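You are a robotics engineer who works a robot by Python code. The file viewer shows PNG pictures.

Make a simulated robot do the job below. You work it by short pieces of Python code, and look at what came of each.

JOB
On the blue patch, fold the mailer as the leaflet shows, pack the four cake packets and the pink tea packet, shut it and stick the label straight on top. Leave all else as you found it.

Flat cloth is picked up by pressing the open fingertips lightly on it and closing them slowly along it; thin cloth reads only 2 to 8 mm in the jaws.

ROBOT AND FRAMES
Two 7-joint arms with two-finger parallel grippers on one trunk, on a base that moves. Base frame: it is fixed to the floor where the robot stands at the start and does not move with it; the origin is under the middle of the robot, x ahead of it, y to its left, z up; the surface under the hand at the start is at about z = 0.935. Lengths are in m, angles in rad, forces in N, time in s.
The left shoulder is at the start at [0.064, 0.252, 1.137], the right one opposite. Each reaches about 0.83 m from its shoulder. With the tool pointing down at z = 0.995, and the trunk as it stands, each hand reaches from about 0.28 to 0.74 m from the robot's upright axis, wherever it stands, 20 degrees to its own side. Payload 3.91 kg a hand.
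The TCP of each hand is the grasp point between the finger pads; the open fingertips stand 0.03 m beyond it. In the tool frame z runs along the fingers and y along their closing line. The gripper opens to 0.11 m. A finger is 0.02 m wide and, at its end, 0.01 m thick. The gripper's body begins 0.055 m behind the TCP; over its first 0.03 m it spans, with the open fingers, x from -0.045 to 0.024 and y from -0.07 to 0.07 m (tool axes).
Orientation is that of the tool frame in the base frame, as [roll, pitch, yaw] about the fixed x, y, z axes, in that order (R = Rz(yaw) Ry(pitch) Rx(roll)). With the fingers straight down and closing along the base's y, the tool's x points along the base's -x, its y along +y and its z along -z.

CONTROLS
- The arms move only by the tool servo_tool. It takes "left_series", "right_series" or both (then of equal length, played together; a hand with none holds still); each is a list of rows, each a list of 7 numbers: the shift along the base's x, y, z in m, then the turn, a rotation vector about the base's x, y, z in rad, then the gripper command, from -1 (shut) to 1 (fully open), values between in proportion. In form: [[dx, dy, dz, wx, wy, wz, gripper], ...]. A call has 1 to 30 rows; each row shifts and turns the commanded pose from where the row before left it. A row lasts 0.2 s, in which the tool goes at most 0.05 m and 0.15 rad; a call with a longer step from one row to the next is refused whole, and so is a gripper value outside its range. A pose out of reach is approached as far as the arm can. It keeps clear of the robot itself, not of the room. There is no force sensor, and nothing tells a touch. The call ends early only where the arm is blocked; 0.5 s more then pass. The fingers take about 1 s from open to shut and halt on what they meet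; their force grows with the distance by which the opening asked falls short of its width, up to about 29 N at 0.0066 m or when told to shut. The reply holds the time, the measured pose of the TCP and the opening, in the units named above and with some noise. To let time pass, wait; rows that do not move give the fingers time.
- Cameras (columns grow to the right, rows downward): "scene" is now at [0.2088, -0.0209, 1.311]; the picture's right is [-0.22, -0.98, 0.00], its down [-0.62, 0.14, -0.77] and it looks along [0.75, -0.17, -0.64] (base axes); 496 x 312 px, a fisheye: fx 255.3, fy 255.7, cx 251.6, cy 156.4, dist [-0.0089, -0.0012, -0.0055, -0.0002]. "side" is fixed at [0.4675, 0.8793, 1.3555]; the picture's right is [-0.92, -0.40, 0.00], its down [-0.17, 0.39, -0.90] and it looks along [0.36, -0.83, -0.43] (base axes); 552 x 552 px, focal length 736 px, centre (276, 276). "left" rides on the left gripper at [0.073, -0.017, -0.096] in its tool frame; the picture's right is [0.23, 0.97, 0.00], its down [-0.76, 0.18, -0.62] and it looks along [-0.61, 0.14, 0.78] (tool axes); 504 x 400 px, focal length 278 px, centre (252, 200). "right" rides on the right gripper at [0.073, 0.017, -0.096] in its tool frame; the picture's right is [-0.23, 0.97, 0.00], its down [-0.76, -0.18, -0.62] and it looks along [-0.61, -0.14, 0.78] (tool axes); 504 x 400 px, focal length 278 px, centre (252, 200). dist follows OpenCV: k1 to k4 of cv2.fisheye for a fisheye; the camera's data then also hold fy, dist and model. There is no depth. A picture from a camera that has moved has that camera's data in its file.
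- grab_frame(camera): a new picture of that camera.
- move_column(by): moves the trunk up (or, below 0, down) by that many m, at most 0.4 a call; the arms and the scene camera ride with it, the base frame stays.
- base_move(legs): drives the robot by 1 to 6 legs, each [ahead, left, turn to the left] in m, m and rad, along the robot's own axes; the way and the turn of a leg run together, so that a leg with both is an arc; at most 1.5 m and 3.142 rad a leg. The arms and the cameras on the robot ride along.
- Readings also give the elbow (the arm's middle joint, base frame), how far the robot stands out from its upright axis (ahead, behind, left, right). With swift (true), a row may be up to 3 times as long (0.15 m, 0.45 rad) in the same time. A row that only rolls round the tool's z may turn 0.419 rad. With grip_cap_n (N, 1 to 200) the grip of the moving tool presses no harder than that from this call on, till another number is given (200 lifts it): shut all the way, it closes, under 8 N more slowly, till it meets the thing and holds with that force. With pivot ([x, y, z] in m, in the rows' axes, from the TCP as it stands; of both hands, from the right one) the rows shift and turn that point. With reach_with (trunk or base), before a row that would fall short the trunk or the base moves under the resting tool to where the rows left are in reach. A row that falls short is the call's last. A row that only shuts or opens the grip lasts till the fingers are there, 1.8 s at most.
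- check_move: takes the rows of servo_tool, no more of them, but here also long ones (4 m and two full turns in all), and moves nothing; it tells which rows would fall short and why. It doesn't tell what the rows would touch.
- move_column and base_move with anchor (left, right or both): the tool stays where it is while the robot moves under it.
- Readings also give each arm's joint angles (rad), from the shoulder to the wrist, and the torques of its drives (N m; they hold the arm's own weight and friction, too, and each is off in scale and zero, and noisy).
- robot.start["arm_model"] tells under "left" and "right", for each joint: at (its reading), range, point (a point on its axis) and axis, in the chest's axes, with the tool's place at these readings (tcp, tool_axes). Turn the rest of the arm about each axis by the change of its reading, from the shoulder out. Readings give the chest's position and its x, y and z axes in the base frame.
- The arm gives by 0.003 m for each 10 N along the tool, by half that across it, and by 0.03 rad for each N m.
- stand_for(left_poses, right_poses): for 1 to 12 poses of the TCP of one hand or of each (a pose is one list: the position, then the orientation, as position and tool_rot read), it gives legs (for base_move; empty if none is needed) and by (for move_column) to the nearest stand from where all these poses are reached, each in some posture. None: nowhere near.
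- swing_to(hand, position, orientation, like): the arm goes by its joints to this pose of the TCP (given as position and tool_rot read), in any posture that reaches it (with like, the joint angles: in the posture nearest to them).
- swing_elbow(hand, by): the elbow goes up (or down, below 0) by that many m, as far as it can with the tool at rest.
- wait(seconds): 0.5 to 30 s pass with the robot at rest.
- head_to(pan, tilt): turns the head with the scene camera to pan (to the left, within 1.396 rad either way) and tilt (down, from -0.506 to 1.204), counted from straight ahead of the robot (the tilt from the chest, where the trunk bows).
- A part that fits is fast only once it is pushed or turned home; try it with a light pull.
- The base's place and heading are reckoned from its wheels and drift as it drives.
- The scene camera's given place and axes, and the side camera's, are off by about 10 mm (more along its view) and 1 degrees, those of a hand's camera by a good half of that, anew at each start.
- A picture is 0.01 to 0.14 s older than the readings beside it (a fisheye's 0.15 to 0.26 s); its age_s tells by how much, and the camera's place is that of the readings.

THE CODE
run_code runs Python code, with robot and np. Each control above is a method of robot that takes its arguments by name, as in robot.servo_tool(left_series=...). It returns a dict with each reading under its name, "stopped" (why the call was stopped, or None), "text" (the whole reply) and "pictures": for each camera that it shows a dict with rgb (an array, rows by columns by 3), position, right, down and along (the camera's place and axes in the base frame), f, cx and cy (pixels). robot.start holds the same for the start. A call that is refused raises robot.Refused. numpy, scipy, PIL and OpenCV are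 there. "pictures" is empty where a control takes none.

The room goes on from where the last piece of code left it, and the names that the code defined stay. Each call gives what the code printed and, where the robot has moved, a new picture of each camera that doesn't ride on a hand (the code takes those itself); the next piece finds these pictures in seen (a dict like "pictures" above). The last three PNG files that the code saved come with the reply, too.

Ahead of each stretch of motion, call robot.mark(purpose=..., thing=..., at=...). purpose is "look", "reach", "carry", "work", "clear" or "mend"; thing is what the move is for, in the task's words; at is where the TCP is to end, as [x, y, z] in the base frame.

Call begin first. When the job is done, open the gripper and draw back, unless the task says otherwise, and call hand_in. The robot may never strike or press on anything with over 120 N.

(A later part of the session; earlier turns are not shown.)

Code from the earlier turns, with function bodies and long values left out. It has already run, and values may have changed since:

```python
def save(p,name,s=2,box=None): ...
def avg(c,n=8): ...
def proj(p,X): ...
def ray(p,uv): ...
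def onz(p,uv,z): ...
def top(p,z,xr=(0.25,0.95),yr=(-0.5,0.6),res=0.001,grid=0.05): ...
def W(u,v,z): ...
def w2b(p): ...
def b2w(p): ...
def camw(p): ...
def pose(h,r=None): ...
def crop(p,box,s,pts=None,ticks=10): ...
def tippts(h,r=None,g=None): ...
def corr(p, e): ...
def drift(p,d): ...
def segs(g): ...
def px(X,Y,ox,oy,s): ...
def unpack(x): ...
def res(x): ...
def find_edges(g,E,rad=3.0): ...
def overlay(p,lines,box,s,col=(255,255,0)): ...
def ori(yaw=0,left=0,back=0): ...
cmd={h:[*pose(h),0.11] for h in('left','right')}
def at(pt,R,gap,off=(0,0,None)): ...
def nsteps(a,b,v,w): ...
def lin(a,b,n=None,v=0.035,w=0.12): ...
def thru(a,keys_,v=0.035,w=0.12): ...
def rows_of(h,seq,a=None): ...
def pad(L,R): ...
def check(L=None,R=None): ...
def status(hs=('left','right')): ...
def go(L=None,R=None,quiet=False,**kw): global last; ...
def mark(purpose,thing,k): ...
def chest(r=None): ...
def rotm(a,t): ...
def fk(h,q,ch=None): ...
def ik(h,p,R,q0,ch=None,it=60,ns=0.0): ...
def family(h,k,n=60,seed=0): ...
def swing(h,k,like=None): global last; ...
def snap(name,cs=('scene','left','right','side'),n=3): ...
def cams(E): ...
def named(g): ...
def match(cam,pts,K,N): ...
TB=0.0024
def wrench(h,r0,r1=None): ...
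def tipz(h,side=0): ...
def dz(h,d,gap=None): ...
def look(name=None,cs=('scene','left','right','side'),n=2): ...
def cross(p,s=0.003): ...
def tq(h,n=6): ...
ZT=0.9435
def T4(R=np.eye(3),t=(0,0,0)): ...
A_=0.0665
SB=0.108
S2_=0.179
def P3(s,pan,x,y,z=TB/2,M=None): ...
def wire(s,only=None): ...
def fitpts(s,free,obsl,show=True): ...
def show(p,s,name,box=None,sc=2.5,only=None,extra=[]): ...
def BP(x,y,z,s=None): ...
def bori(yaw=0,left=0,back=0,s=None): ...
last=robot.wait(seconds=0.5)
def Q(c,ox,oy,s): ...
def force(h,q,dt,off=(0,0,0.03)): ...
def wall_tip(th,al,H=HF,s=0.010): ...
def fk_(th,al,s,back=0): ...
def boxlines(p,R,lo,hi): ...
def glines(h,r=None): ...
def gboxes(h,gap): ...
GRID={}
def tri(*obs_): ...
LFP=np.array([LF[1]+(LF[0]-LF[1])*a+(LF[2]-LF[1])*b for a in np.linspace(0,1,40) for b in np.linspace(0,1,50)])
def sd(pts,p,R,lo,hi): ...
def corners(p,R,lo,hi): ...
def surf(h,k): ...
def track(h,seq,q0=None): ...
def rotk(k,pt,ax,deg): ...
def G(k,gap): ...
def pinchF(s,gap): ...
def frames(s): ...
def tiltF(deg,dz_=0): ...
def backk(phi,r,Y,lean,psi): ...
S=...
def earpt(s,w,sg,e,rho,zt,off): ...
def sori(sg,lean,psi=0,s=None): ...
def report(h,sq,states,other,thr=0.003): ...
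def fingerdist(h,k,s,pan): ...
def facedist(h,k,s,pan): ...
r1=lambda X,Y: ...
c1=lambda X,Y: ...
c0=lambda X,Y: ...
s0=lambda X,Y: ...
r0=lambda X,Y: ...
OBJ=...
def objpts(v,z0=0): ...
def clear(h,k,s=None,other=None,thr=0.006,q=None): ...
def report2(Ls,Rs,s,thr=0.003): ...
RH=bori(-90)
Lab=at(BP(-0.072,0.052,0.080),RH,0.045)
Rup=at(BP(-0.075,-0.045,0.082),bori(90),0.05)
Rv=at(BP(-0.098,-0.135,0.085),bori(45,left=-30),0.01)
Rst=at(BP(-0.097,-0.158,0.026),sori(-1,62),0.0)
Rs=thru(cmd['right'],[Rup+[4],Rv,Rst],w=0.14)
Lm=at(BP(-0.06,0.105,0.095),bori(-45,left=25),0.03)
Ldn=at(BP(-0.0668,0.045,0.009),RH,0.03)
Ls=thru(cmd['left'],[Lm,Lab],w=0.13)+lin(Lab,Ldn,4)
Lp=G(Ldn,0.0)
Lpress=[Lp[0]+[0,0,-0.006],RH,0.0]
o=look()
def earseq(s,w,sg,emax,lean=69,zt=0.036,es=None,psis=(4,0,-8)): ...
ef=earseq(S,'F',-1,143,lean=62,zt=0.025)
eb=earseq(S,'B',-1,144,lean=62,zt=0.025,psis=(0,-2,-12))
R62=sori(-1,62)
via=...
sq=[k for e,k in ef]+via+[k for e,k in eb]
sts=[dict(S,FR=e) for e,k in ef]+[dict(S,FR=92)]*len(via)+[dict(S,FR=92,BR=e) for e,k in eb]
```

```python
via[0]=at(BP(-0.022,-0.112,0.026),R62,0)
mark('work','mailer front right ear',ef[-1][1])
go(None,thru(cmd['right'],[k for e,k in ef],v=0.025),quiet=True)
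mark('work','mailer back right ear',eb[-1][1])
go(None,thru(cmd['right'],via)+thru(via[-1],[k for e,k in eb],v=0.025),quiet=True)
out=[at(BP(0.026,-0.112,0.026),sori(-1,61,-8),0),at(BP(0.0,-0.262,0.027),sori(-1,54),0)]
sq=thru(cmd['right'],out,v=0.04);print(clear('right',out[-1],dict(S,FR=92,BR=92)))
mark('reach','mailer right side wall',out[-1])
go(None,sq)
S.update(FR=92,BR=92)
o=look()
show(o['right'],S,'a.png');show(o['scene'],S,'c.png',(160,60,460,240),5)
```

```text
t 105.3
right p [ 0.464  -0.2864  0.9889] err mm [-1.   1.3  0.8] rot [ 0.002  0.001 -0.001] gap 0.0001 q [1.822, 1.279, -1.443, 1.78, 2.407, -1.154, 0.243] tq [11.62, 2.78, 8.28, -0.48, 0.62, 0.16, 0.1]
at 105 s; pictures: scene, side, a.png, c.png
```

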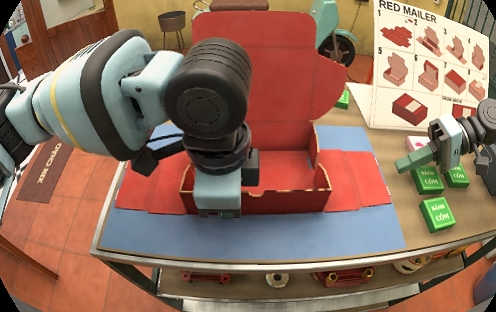

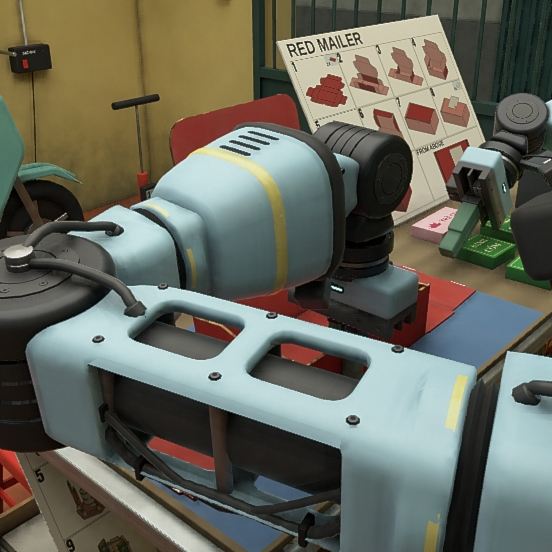

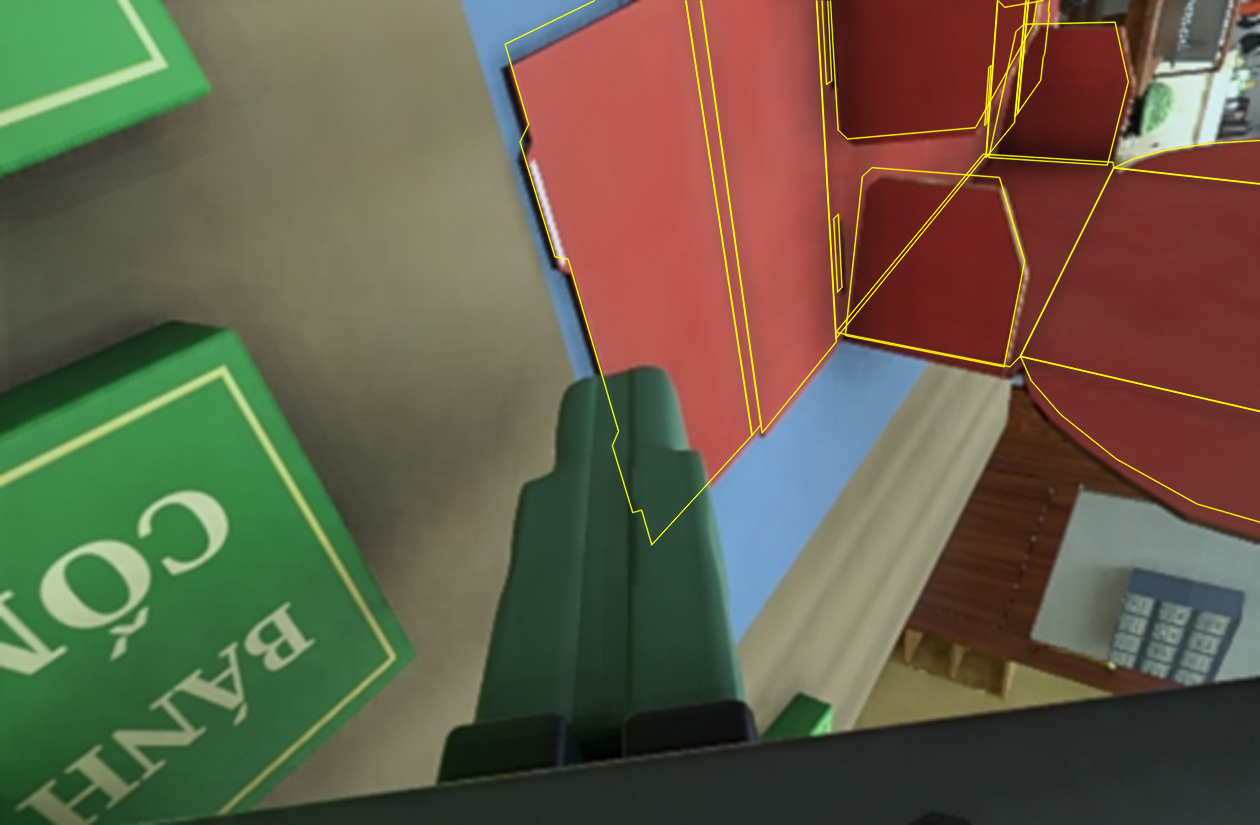

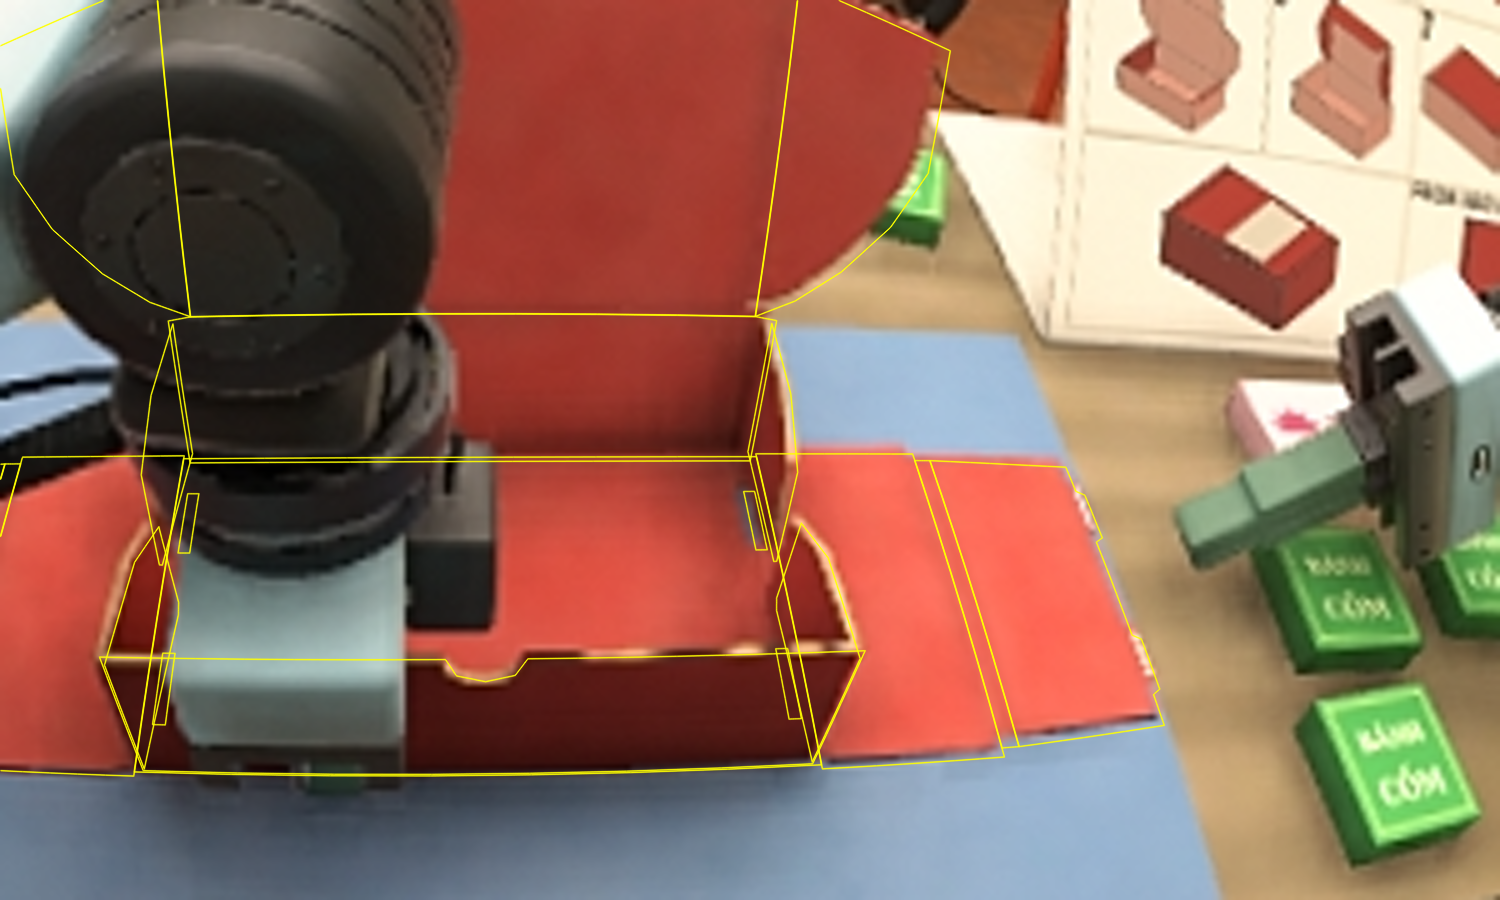

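```python
S.update(cx=0.459,cy=-0.001,yaw=2.0,B=81,F=90,FR=91,BR=91)
def sidek(s,sg,th_,ph,d,lean,X=0.0):
    n='L' if sg>0 else 'R';h='left' if sg>0 else 'right';s2=dict(s,**{n:th_,n+'1':ph/2,n+'2':ph/2})
    R=sori(sg,lean,0,s);k=at(P3(s2,n+'2',X,sg*(S2_+d),-0.01),R,0.0);e=facedist(h,k,s2,n+'2')
    return at(P3(s2,n+'2',X,sg*(S2_+d),-0.01+e),R,0.0),s2
ST1=[(16,22,.040,52),(27,28,.040,54),(40,30,.040,55),(54,32,.040,55),(68,34,.040,55),(80,36,.040,55),(90,41,.040,54)]
ST2=[(91,58,.040,52),(91,75,.041,48),(91,92,.042,42),(91,108,.043,35),(91,123,.044,27),(90.5,137,.045,19),(90,150,.046,10),(90,161,.047,2),(90,170,.048,-5),(90,176,.049,-10),(90,181,.05,-12)]
ks=[sidek(S,-1,*a) for a in ST1+ST2]
Xax=bori()@[-1,0,0];Xax=Xax*np.sign(Xax[0]);Yax=np.cross([0,0,1.],Xax)
Lroll=rotk([Lp[0]+[0,0,-0.001],Lp[1],0.0],BP(0,SB,0),Xax,-10)
Lhold=rotk(Lpress,BP(-A_,0,TB/2),Yax,-2.5)
report('right',[k for k,s in ks],[dict(s,F=87.5) for k,s in ks],Lhold,thr=0.002)
RI0=at(BP(0,-0.252,0.020),sori(-1,50),0);RI=at(BP(0,-0.213,0.019),sori(-1,50),0)
print(clear('right',RI0),clear('right',RI,dict(S,roll=-10,dz=19)))
check([Lroll]*3+[Lhold]*len(ks),[RI0,RI0,RI]+[k for k,s in ks])
```

```text
[ 0.007 -0.214  0.038] [ 1.87  1.19 -1.45  1.85  2.32 -1.09  0.4 ]  f+/R2:-0
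[ 0.007 -0.201  0.062] [ 1.9   1.18 -1.43  1.86  2.35 -1.09  0.44]  f+/R2:-1
[ 0.006 -0.182  0.083] [ 1.93  1.15 -1.42  1.88  2.35 -1.07  0.5 ]  f+/R2:-0
[ 0.005 -0.156  0.099] [ 1.97  1.11 -1.41  1.91  2.33 -1.04  0.59]  f+/R2:-1
[ 0.004 -0.128  0.107] [ 2.    1.05 -1.42  1.93  2.3  -1.    0.67]  f+/R2:-1
[ 0.004 -0.103  0.108] [ 2.01  0.99 -1.44  1.94  2.26 -0.95  0.73]  f+/R2:-0 f-/R2:1
[ 0.003 -0.081  0.103] [ 2.02  0.94 -1.46  1.95  2.21 -0.92  0.79]  f+/R2:1 f-/R2:0
[ 0.002 -0.071  0.095] [ 2.04  0.91 -1.49  1.95  2.17 -0.91  0.84]  f-/R2:0
[ 0.002 -0.064  0.086] [ 2.08  0.87 -1.53  1.95  2.11 -0.93  0.9 ]  f-/R2:-1
[ 0.002 -0.06   0.074] [ 2.13  0.82 -1.58  1.95  2.04 -0.97  0.99]  f-/R2:-1
[ 0.002 -0.058  0.063] [ 2.18  0.76 -1.63  1.94  1.97 -1.03  1.07]  f-/R2:-0
[ 0.002 -0.06   0.051] [ 2.23  0.69 -1.68  1.92  1.92 -1.11  1.14]  f-/R2:-1
[ 0.002 -0.064  0.041] [ 2.28  0.62 -1.72  1.9   1.88 -1.19  1.2 ]  f-/R2:-0
[ 0.002 -0.07   0.032] [ 2.32  0.53 -1.77  1.87  1.85 -1.28  1.25]  f-/R2:0
[ 0.003 -0.077  0.026] [ 2.35  0.46 -1.82  1.84  1.84 -1.37  1.28]  f-/R2:-1
[ 0.003 -0.083  0.021] [ 2.37  0.39 -1.86  1.81  1.83 -1.44  1.31]  f-/R2:-0 F-/R2:1
[ 0.003 -0.088  0.018] [ 2.38  0.34 -1.89  1.78  1.82 -1.49  1.32]  f-/R2:-0 F-/R2:1 wrist/hand:13
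[ 0.003 -0.092  0.015] [ 2.38  0.33 -1.9   1.78  1.82 -1.51  1.33]  f-/FR:2 f-/BR:2 f-/R2:-0 F-/BR:2 F-/R2:-0 wrist/hand:8
 F+/R2:1
CHECK: every row is in reach
at 105 s; pictures: scene, side
```

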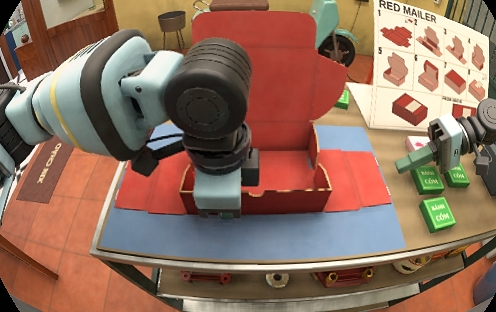

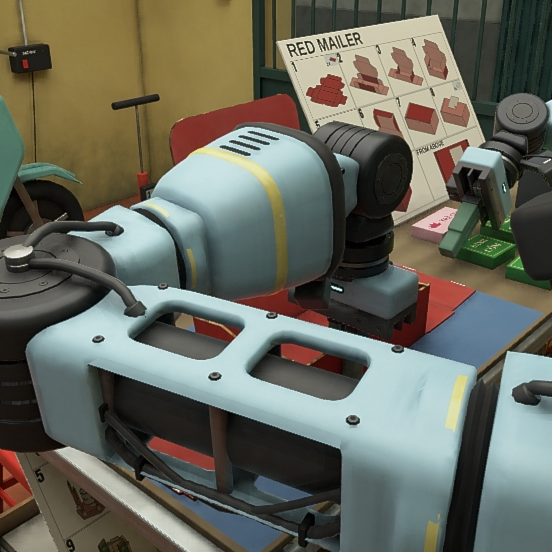

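```python
mark('work','mailer right side wall',RI)
go(lin(cmd['left'],Lroll,4),lin(cmd['right'],RI0,4))
o=look(cs=('right','scene'))
Sr=dict(S,roll=-10,dz=19,L=10)
show(o['right'],Sr,'a.png');show(o['scene'],Sr,'c.png',(160,60,460,240),5)
```

```text
t 107.0
left p [0.3897 0.0478 0.9925] err mm [ 0.1 -0.9  0.6] rot [ 0.006 -0.01  -0.002] gap 0.0025 q [1.993, 0.494, -1.41, 2.101, 1.597, -1.543, 0.054] tq [16.52, 1.73, 8.32, 1.34, -0.15, 0.37, 0.16]
right p [ 0.4673 -0.2734  0.9838] err mm [-1.3  2.4  1. ] rot [ 0.005  0.001 -0.   ] gap 0.0001 q [1.845, 1.243, -1.454, 1.794, 2.323, -1.152, 0.314] tq [11.16, 2.55, 8.5, -0.24, 0.66, 0.29, 0.06]
at 107 s; pictures: scene, side, a.png, c.png
```

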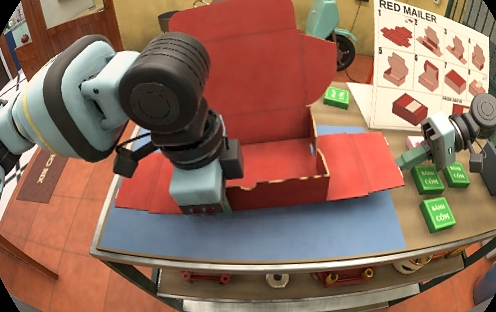

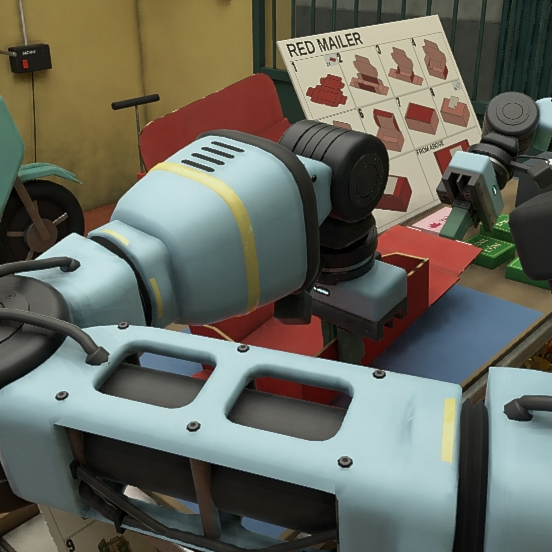

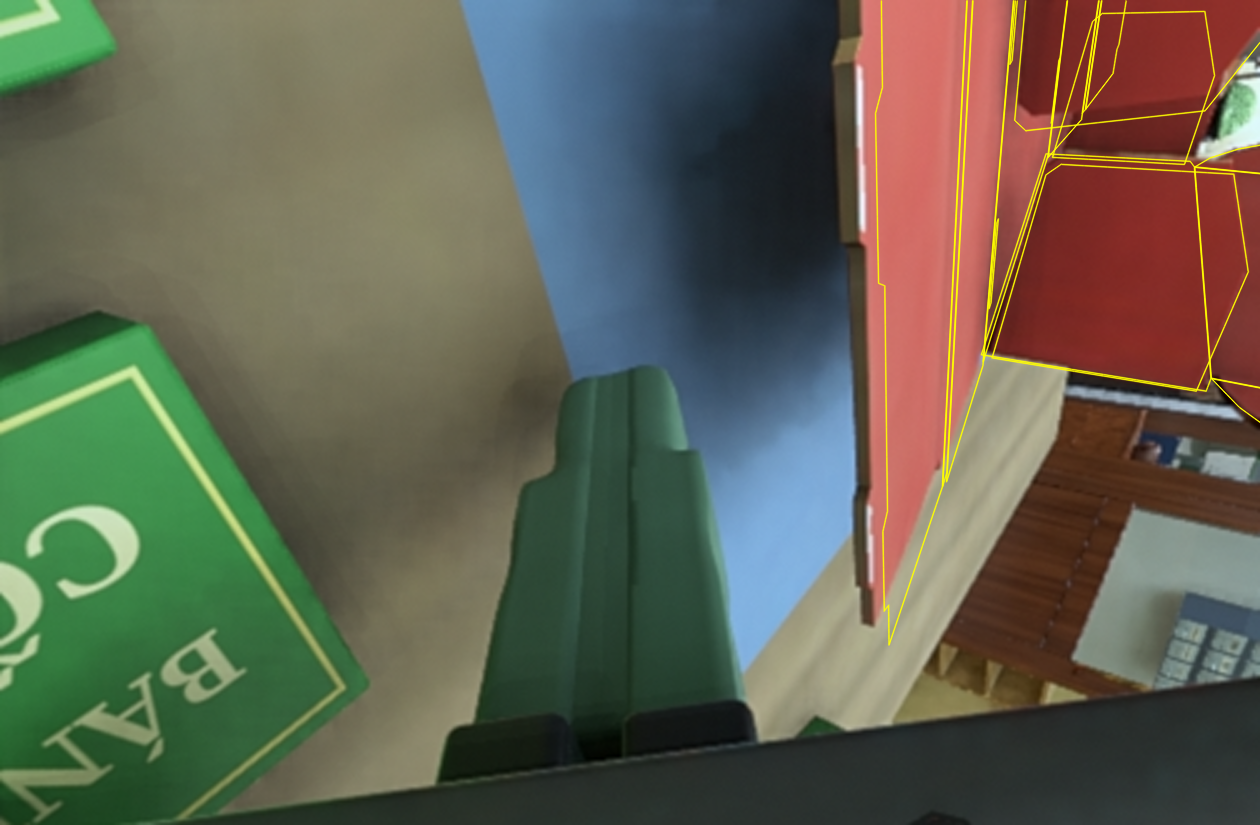

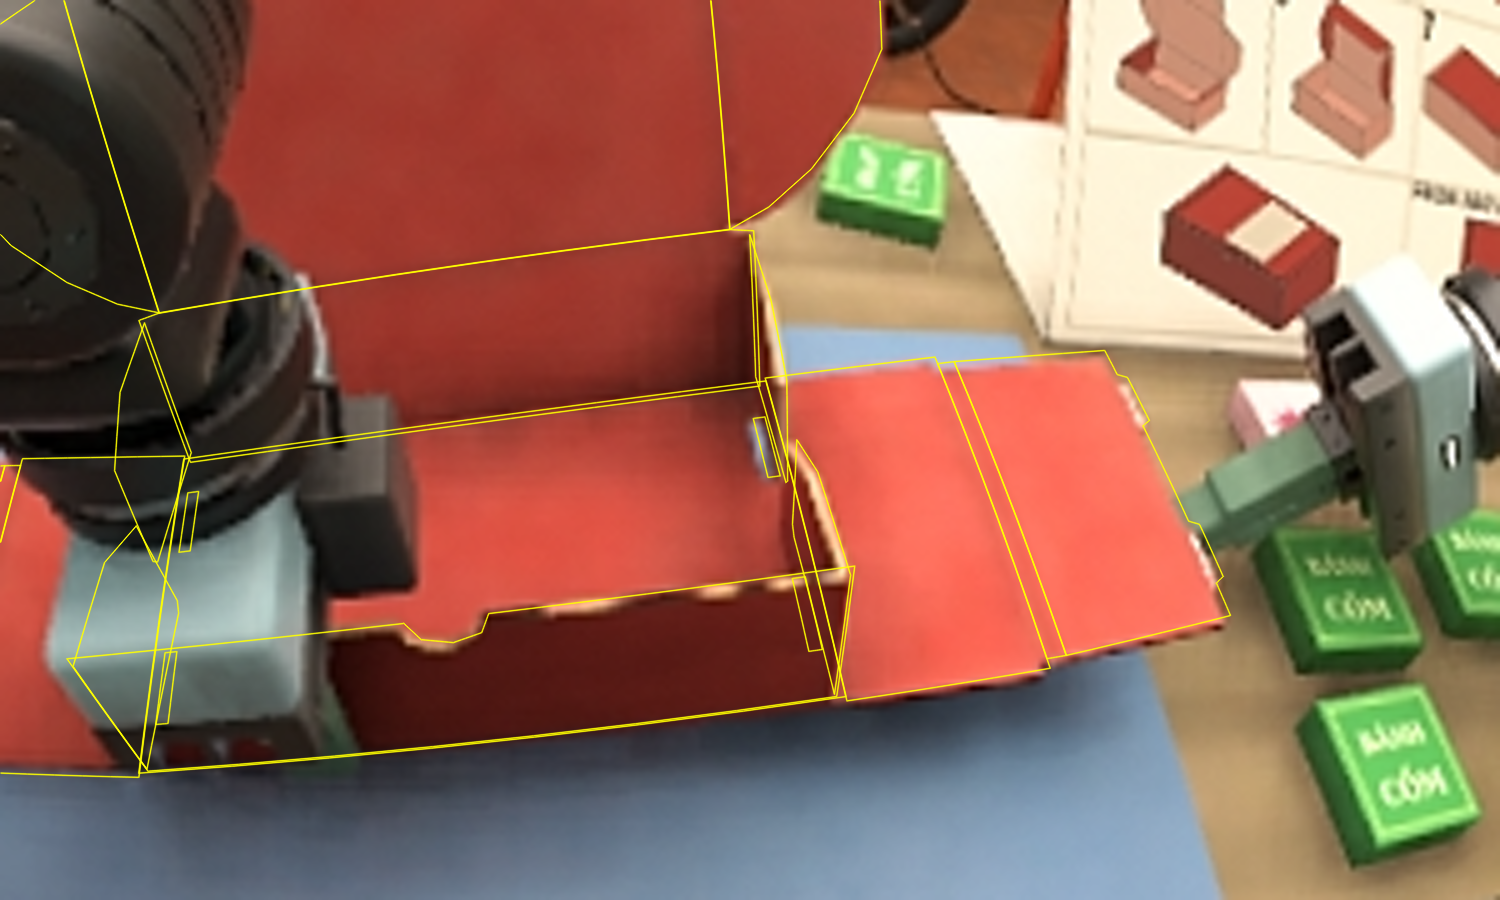

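```python
S.update(cx=0.458,yaw=1.6,F=87.5)
ks=[sidek(S,-1,*a) for a in ST1+ST2]
Rs=lin(cmd['right'],RI,2)+lin(RI,ks[0][0],3)+[ks[0][0]]+thru(ks[0][0],[k for k,s in ks[1:8]],v=0.022)
Ls=[list(cmd['left'])]*2+lin(Lroll,Lhold,4)
mark('work','mailer right side wall',ks[7][0])
go(Ls,Rs)
o=look()
show(o['right'],ks[7][1],'a.png');show(o['scene'],ks[7][1],'c.png',(160,40,460,240),5);show(o['left'],ks[7][1],'b.png')
```

```text
t 111.2
left p [0.3886 0.04   0.9818] err mm [ 0.1 -1.   5.4] rot [-0.    -0.008  0.007] gap 0.0026 q [2.047, 0.379, -1.478, 2.054, 1.576, -1.66, 0.131] tq [13.67, 0.25, 5.59, 1.14, -0.25, 0.45, 0.01]
right p [ 0.4603 -0.0961  1.0594] err mm [-0.3 -0.2  2.3] rot [ 0.001 -0.005 -0.004] gap 0.0001 q [2.082, 0.922, -1.511, 1.976, 2.176, -0.892, 0.855] tq [13.0, -2.06, 8.25, -0.74, 0.57, 0.83, 0.05]
at 111 s; pictures: scene, side, a.png, c.png, b.png
```

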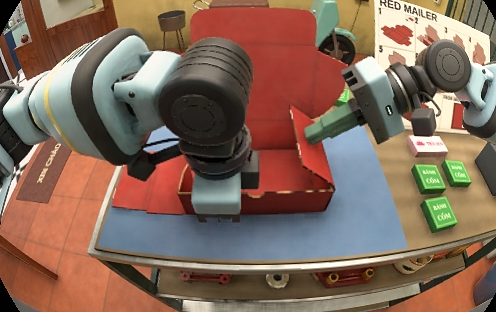

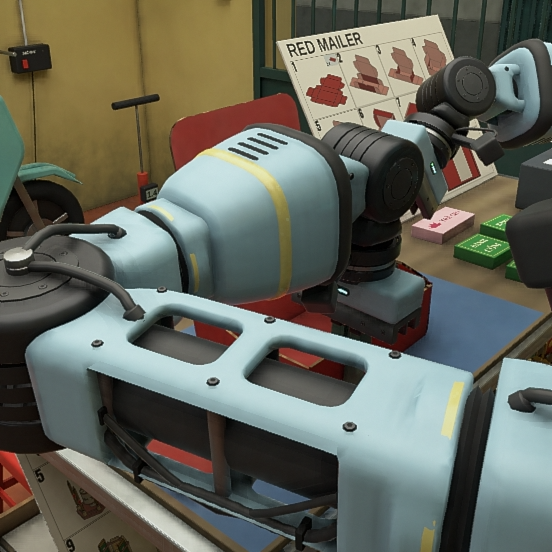

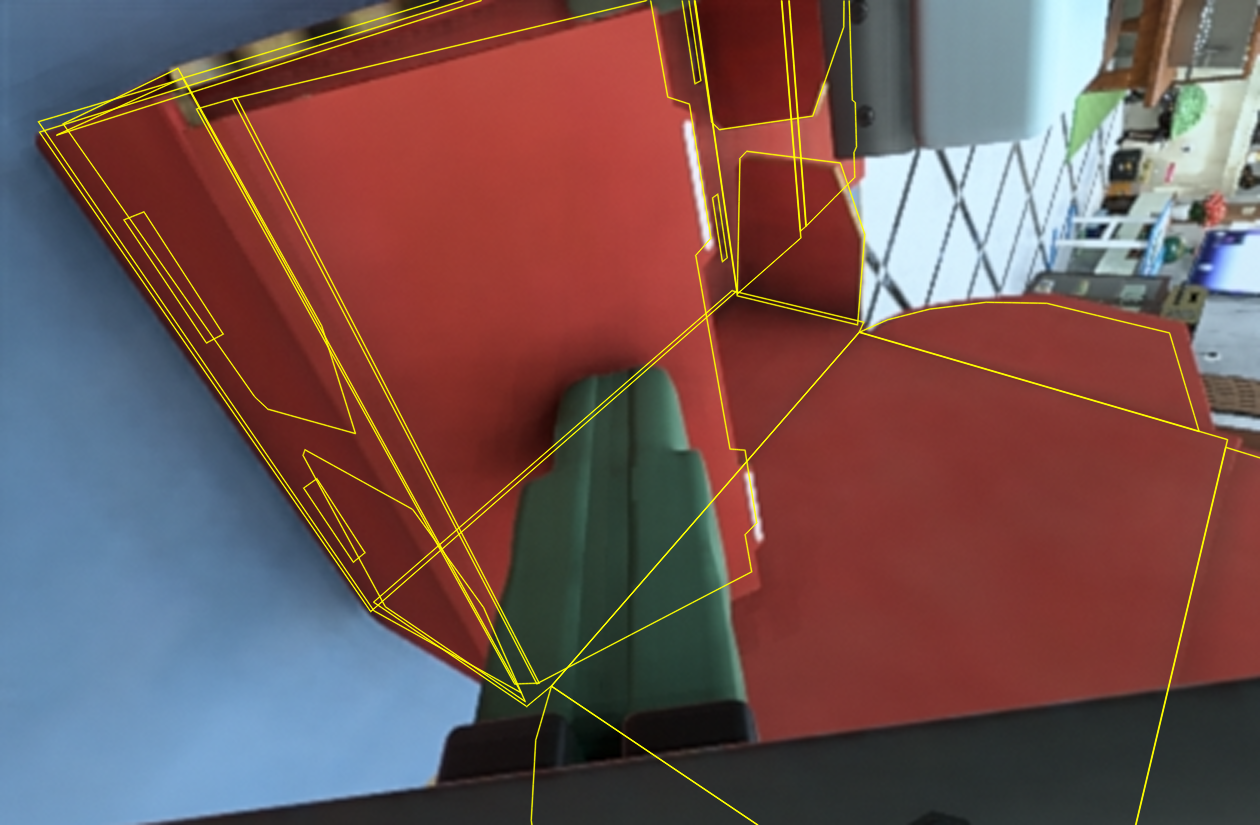

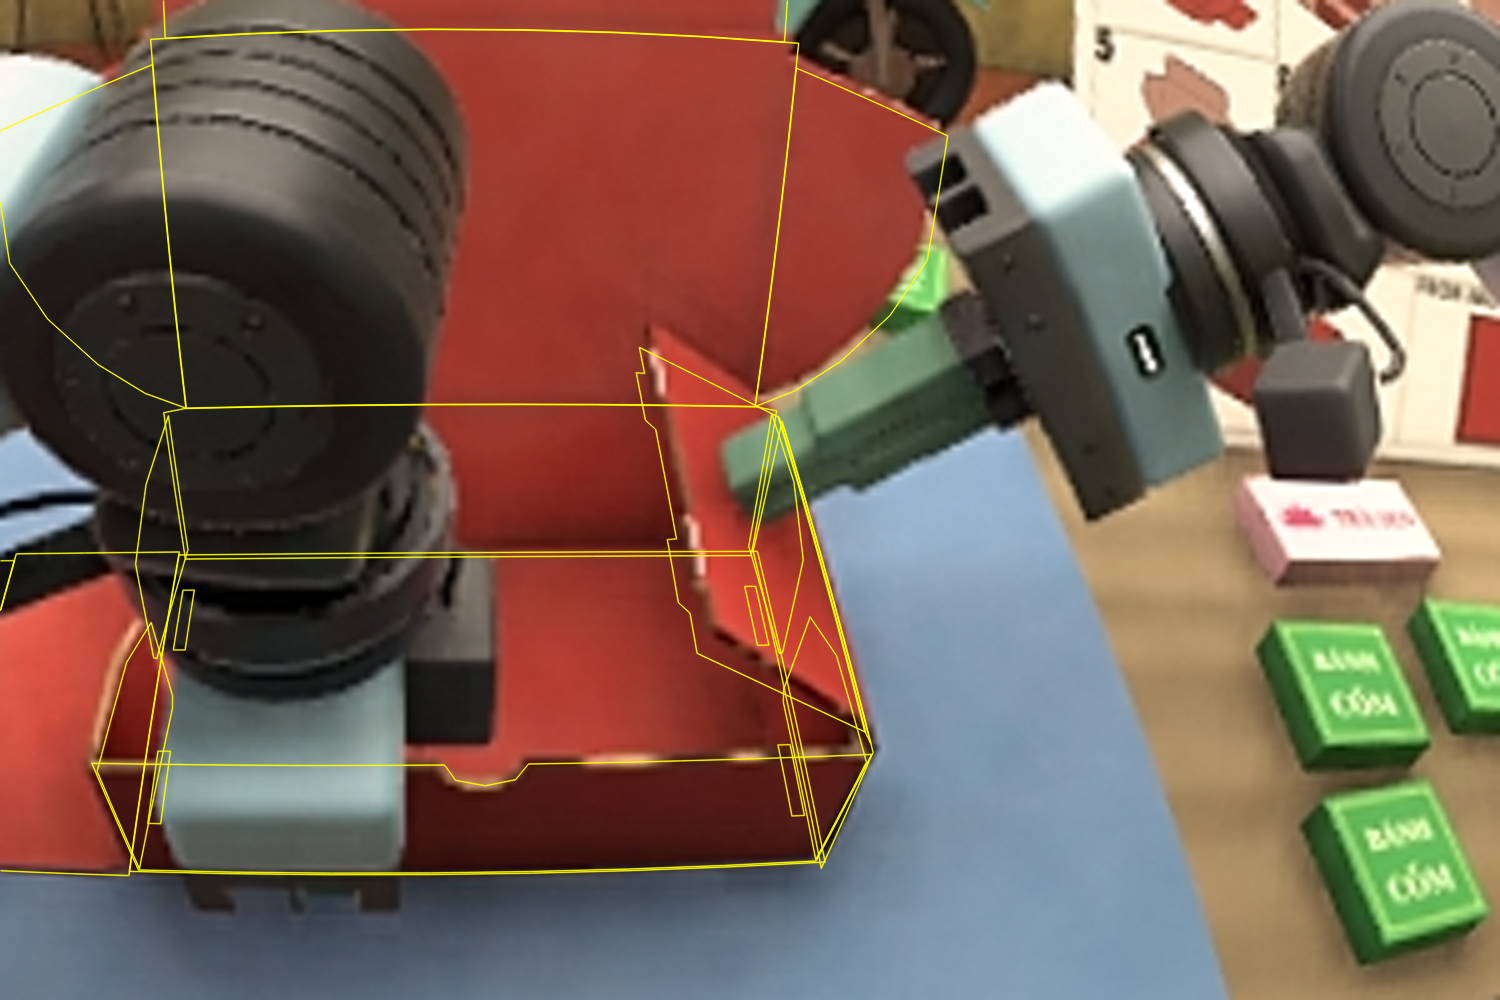

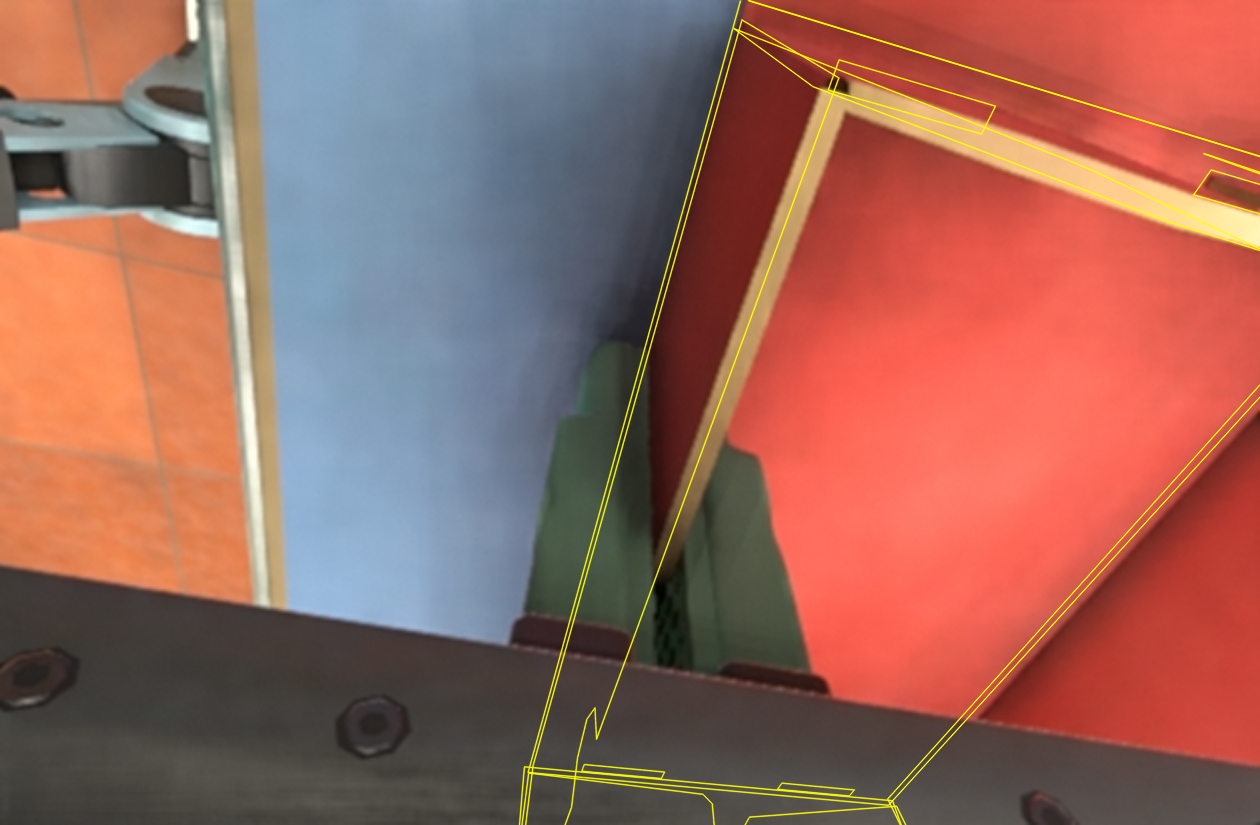

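```python
Rs=thru(cmd['right'],[k for k,s in ks[8:14]],v=0.02,w=0.1)
mark('work','mailer right side wall',ks[13][0])
go(None,Rs)
o=look()
show(o['right'],ks[13][1],'a.png',only=['R','R1','R2','F','B','base']);show(o['scene'],None,'c.png',(160,40,460,240),5);show(o['left'],ks[13][1],'b.png',only=['R','R1','R2','F','B','base'])
```

```text
t 113.8
right p [ 0.4585 -0.0748  1.0087] err mm [-1.6  1.8  3.3] rot [ 0.001 -0.003  0.005] gap 0.0001 q [2.356, 0.536, -1.789, 1.881, 1.873, -1.274, 1.255] tq [14.84, 0.16, 6.39, -2.64, -0.17, -0.1, 0.09]
at 114 s; pictures: scene, side, a.png, c.png, b.png
```

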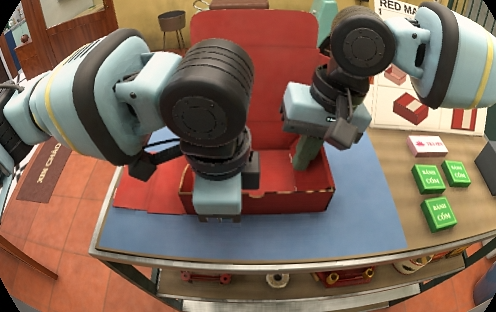

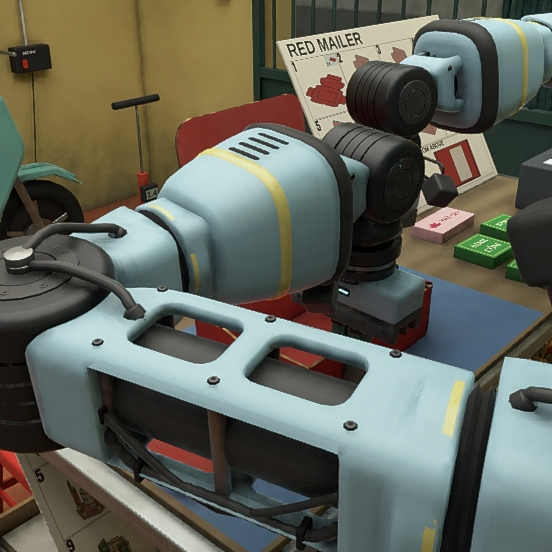

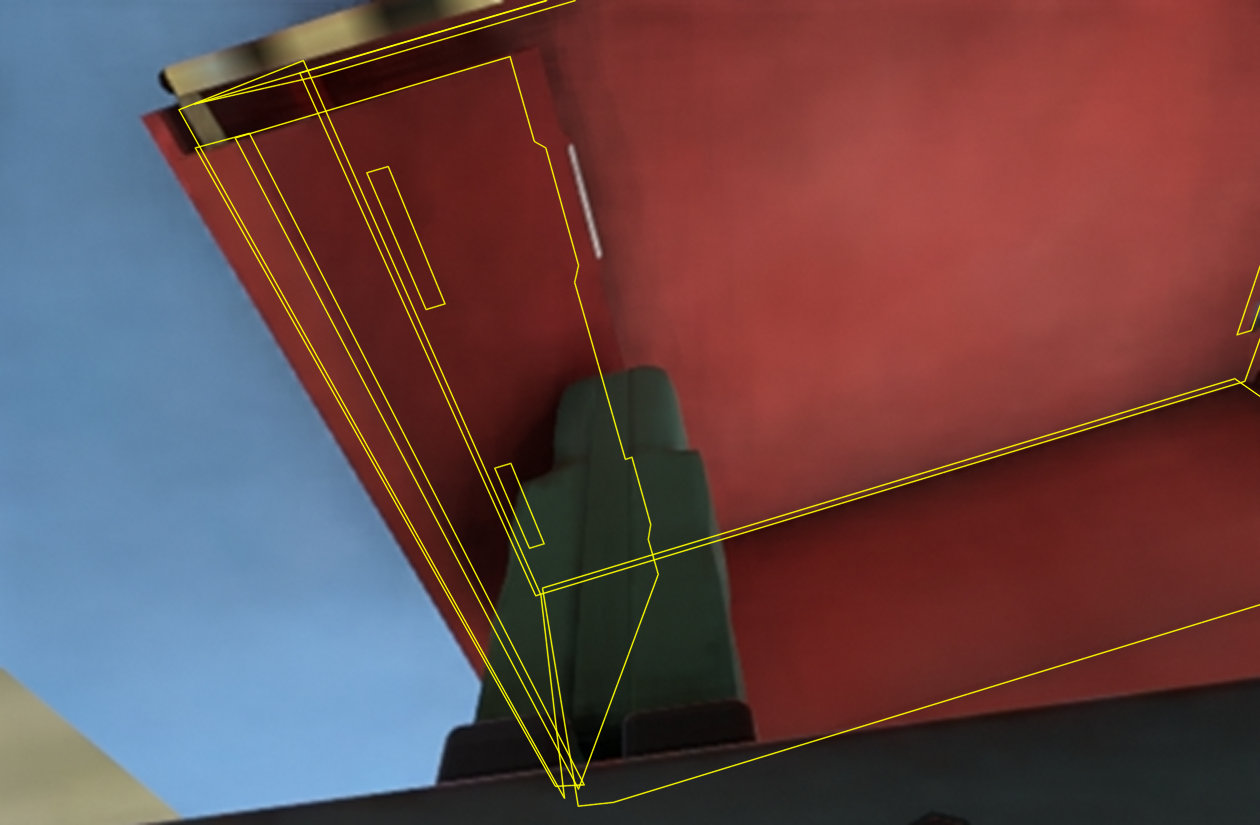

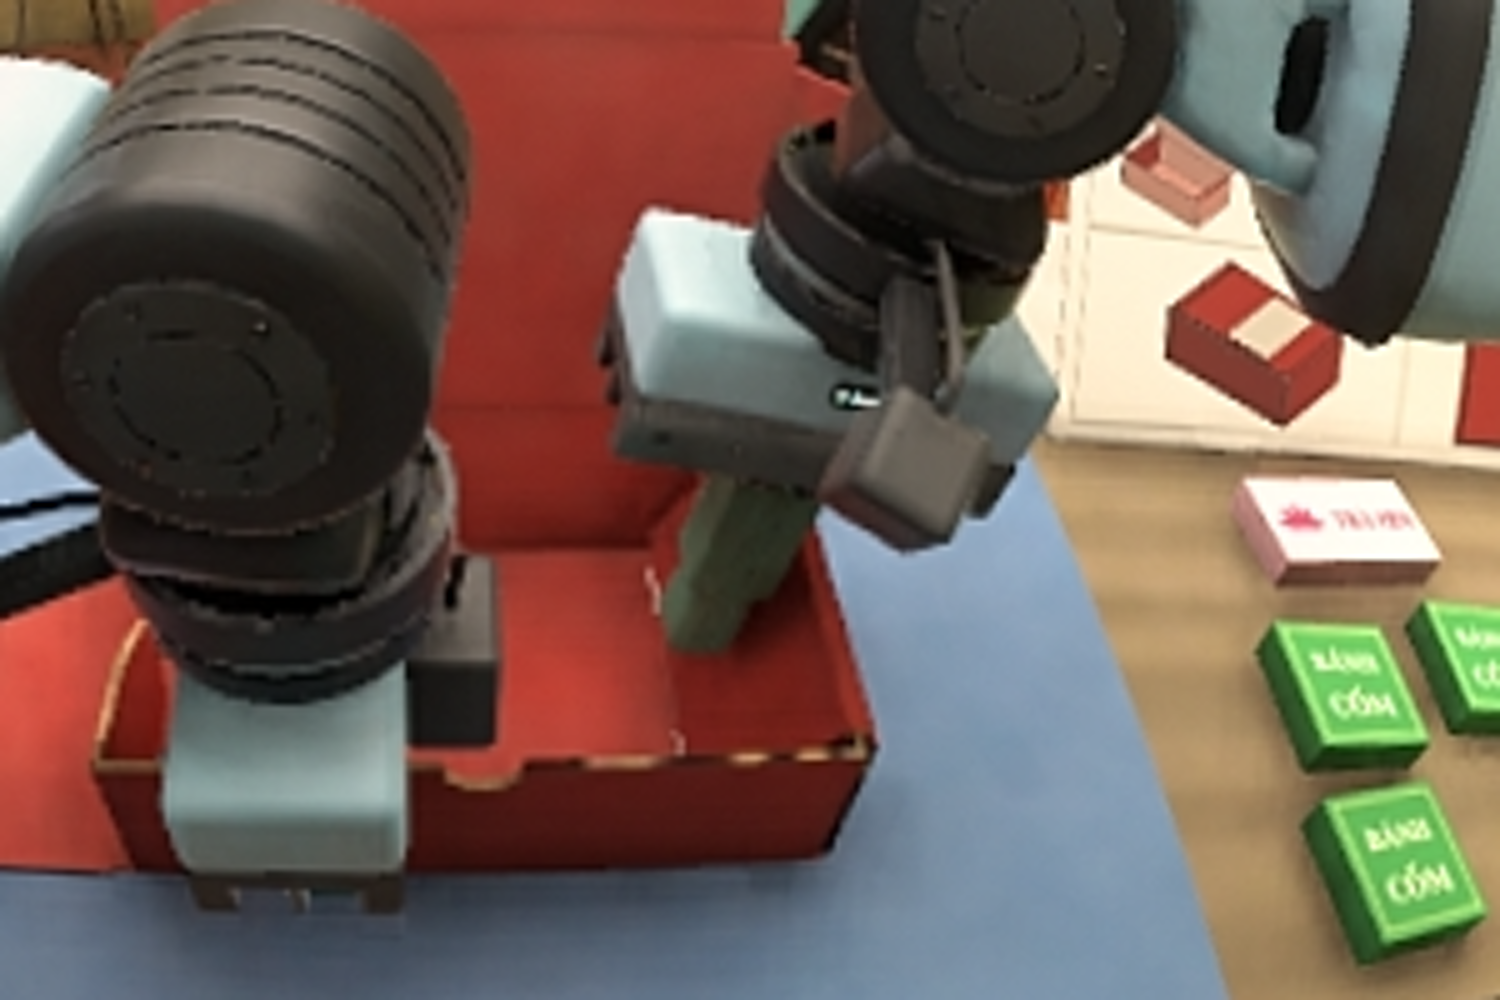

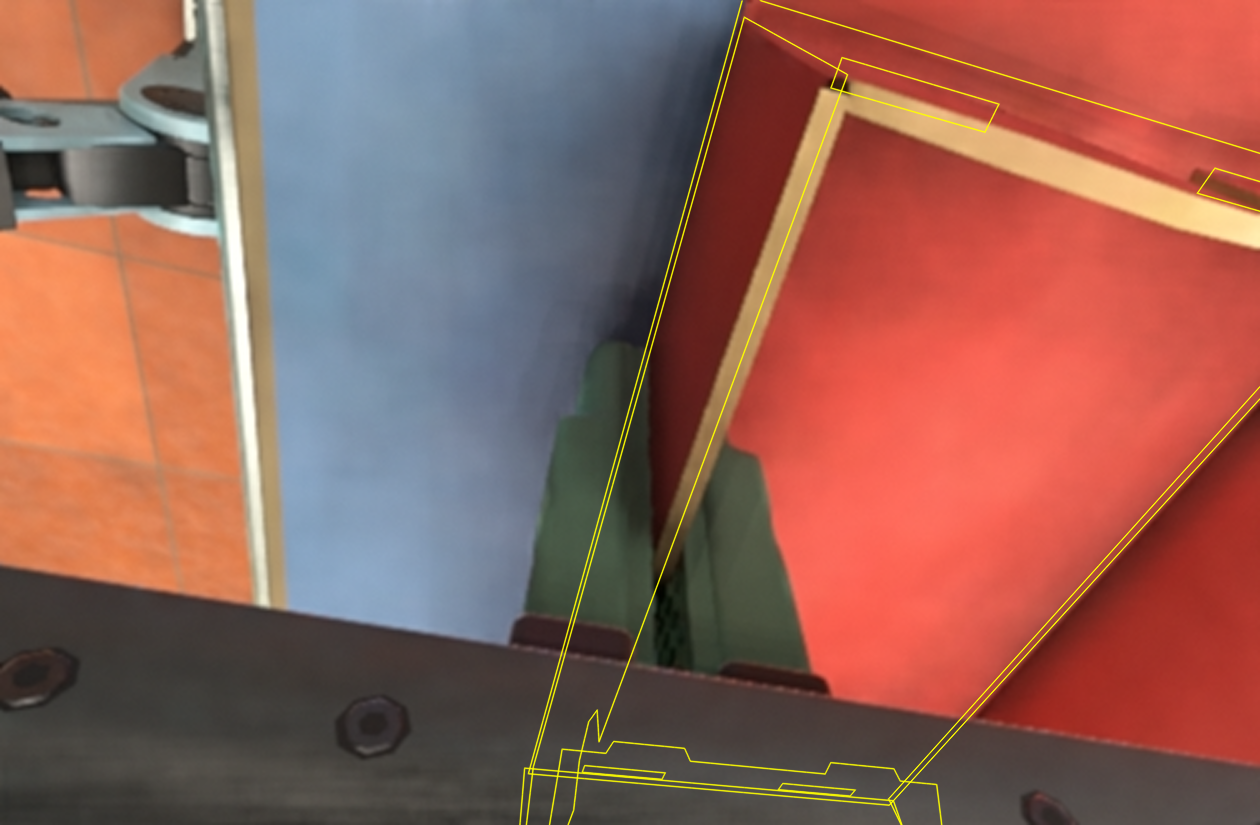

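```python
fin=[sidek(S,-1,*a,X=0.003) for a in [(90,160,.048,2),(90,169,.050,-4),(90,175,.051,-8),(90,180,.052,-10)]]
Rs=thru(cmd['right'],[k for k,s in fin],v=0.006,w=0.1)
print(clear('right',Rs[-1],fin[-1][1],other=cmd['left'],thr=0.0))
mark('work','mailer right side wall',Rs[-1])
go(None,Rs)
status(['left'])
o=look()
print(force('right',last['right_joint angles'],np.array(last['right_joint torques'])-np.array([16.5,0.0,7.8,-2.0,-0.1,-0.1,0.08])))
show(o['right'],fin[-1][1],'a.png',only=['R2','base']);show(o['scene'],None,'c.png',(160,40,460,240),5);show(o['right'],None,'b.png',(40,0,300,220),5)
```

```text
f-/R2:-0 F-/R2:-1 wrist/hand:16
t 115.2
right p [ 0.4617 -0.0785  0.9943] err mm [-1.7  8.1  7.6] rot [ 0.018 -0.003  0.005] gap 0.0001 q [2.402, 0.346, -1.897, 1.791, 1.836, -1.466, 1.323] tq [12.44, 4.78, 1.08, -2.45, -0.68, -2.31, -0.02]
left p [0.3882 0.0409 0.9818] err mm [-0.2 -0.2  5.4] rot [-0.    -0.01   0.007] gap 0.0029 q [2.039, 0.374, -1.489, 2.049, 1.564, -1.651, 0.127] tq [13.74, 1.72, 4.75, 2.05, 0.54, -0.6, 0.13]
(array([-1.3, 12.9, 10.2]), array([ 0.21, -1.22,  0.09,  0.71, -0.2 , -0.13,  0.1 ]))
at 115 s; pictures: scene, side, a.png, c.png, b.png
```

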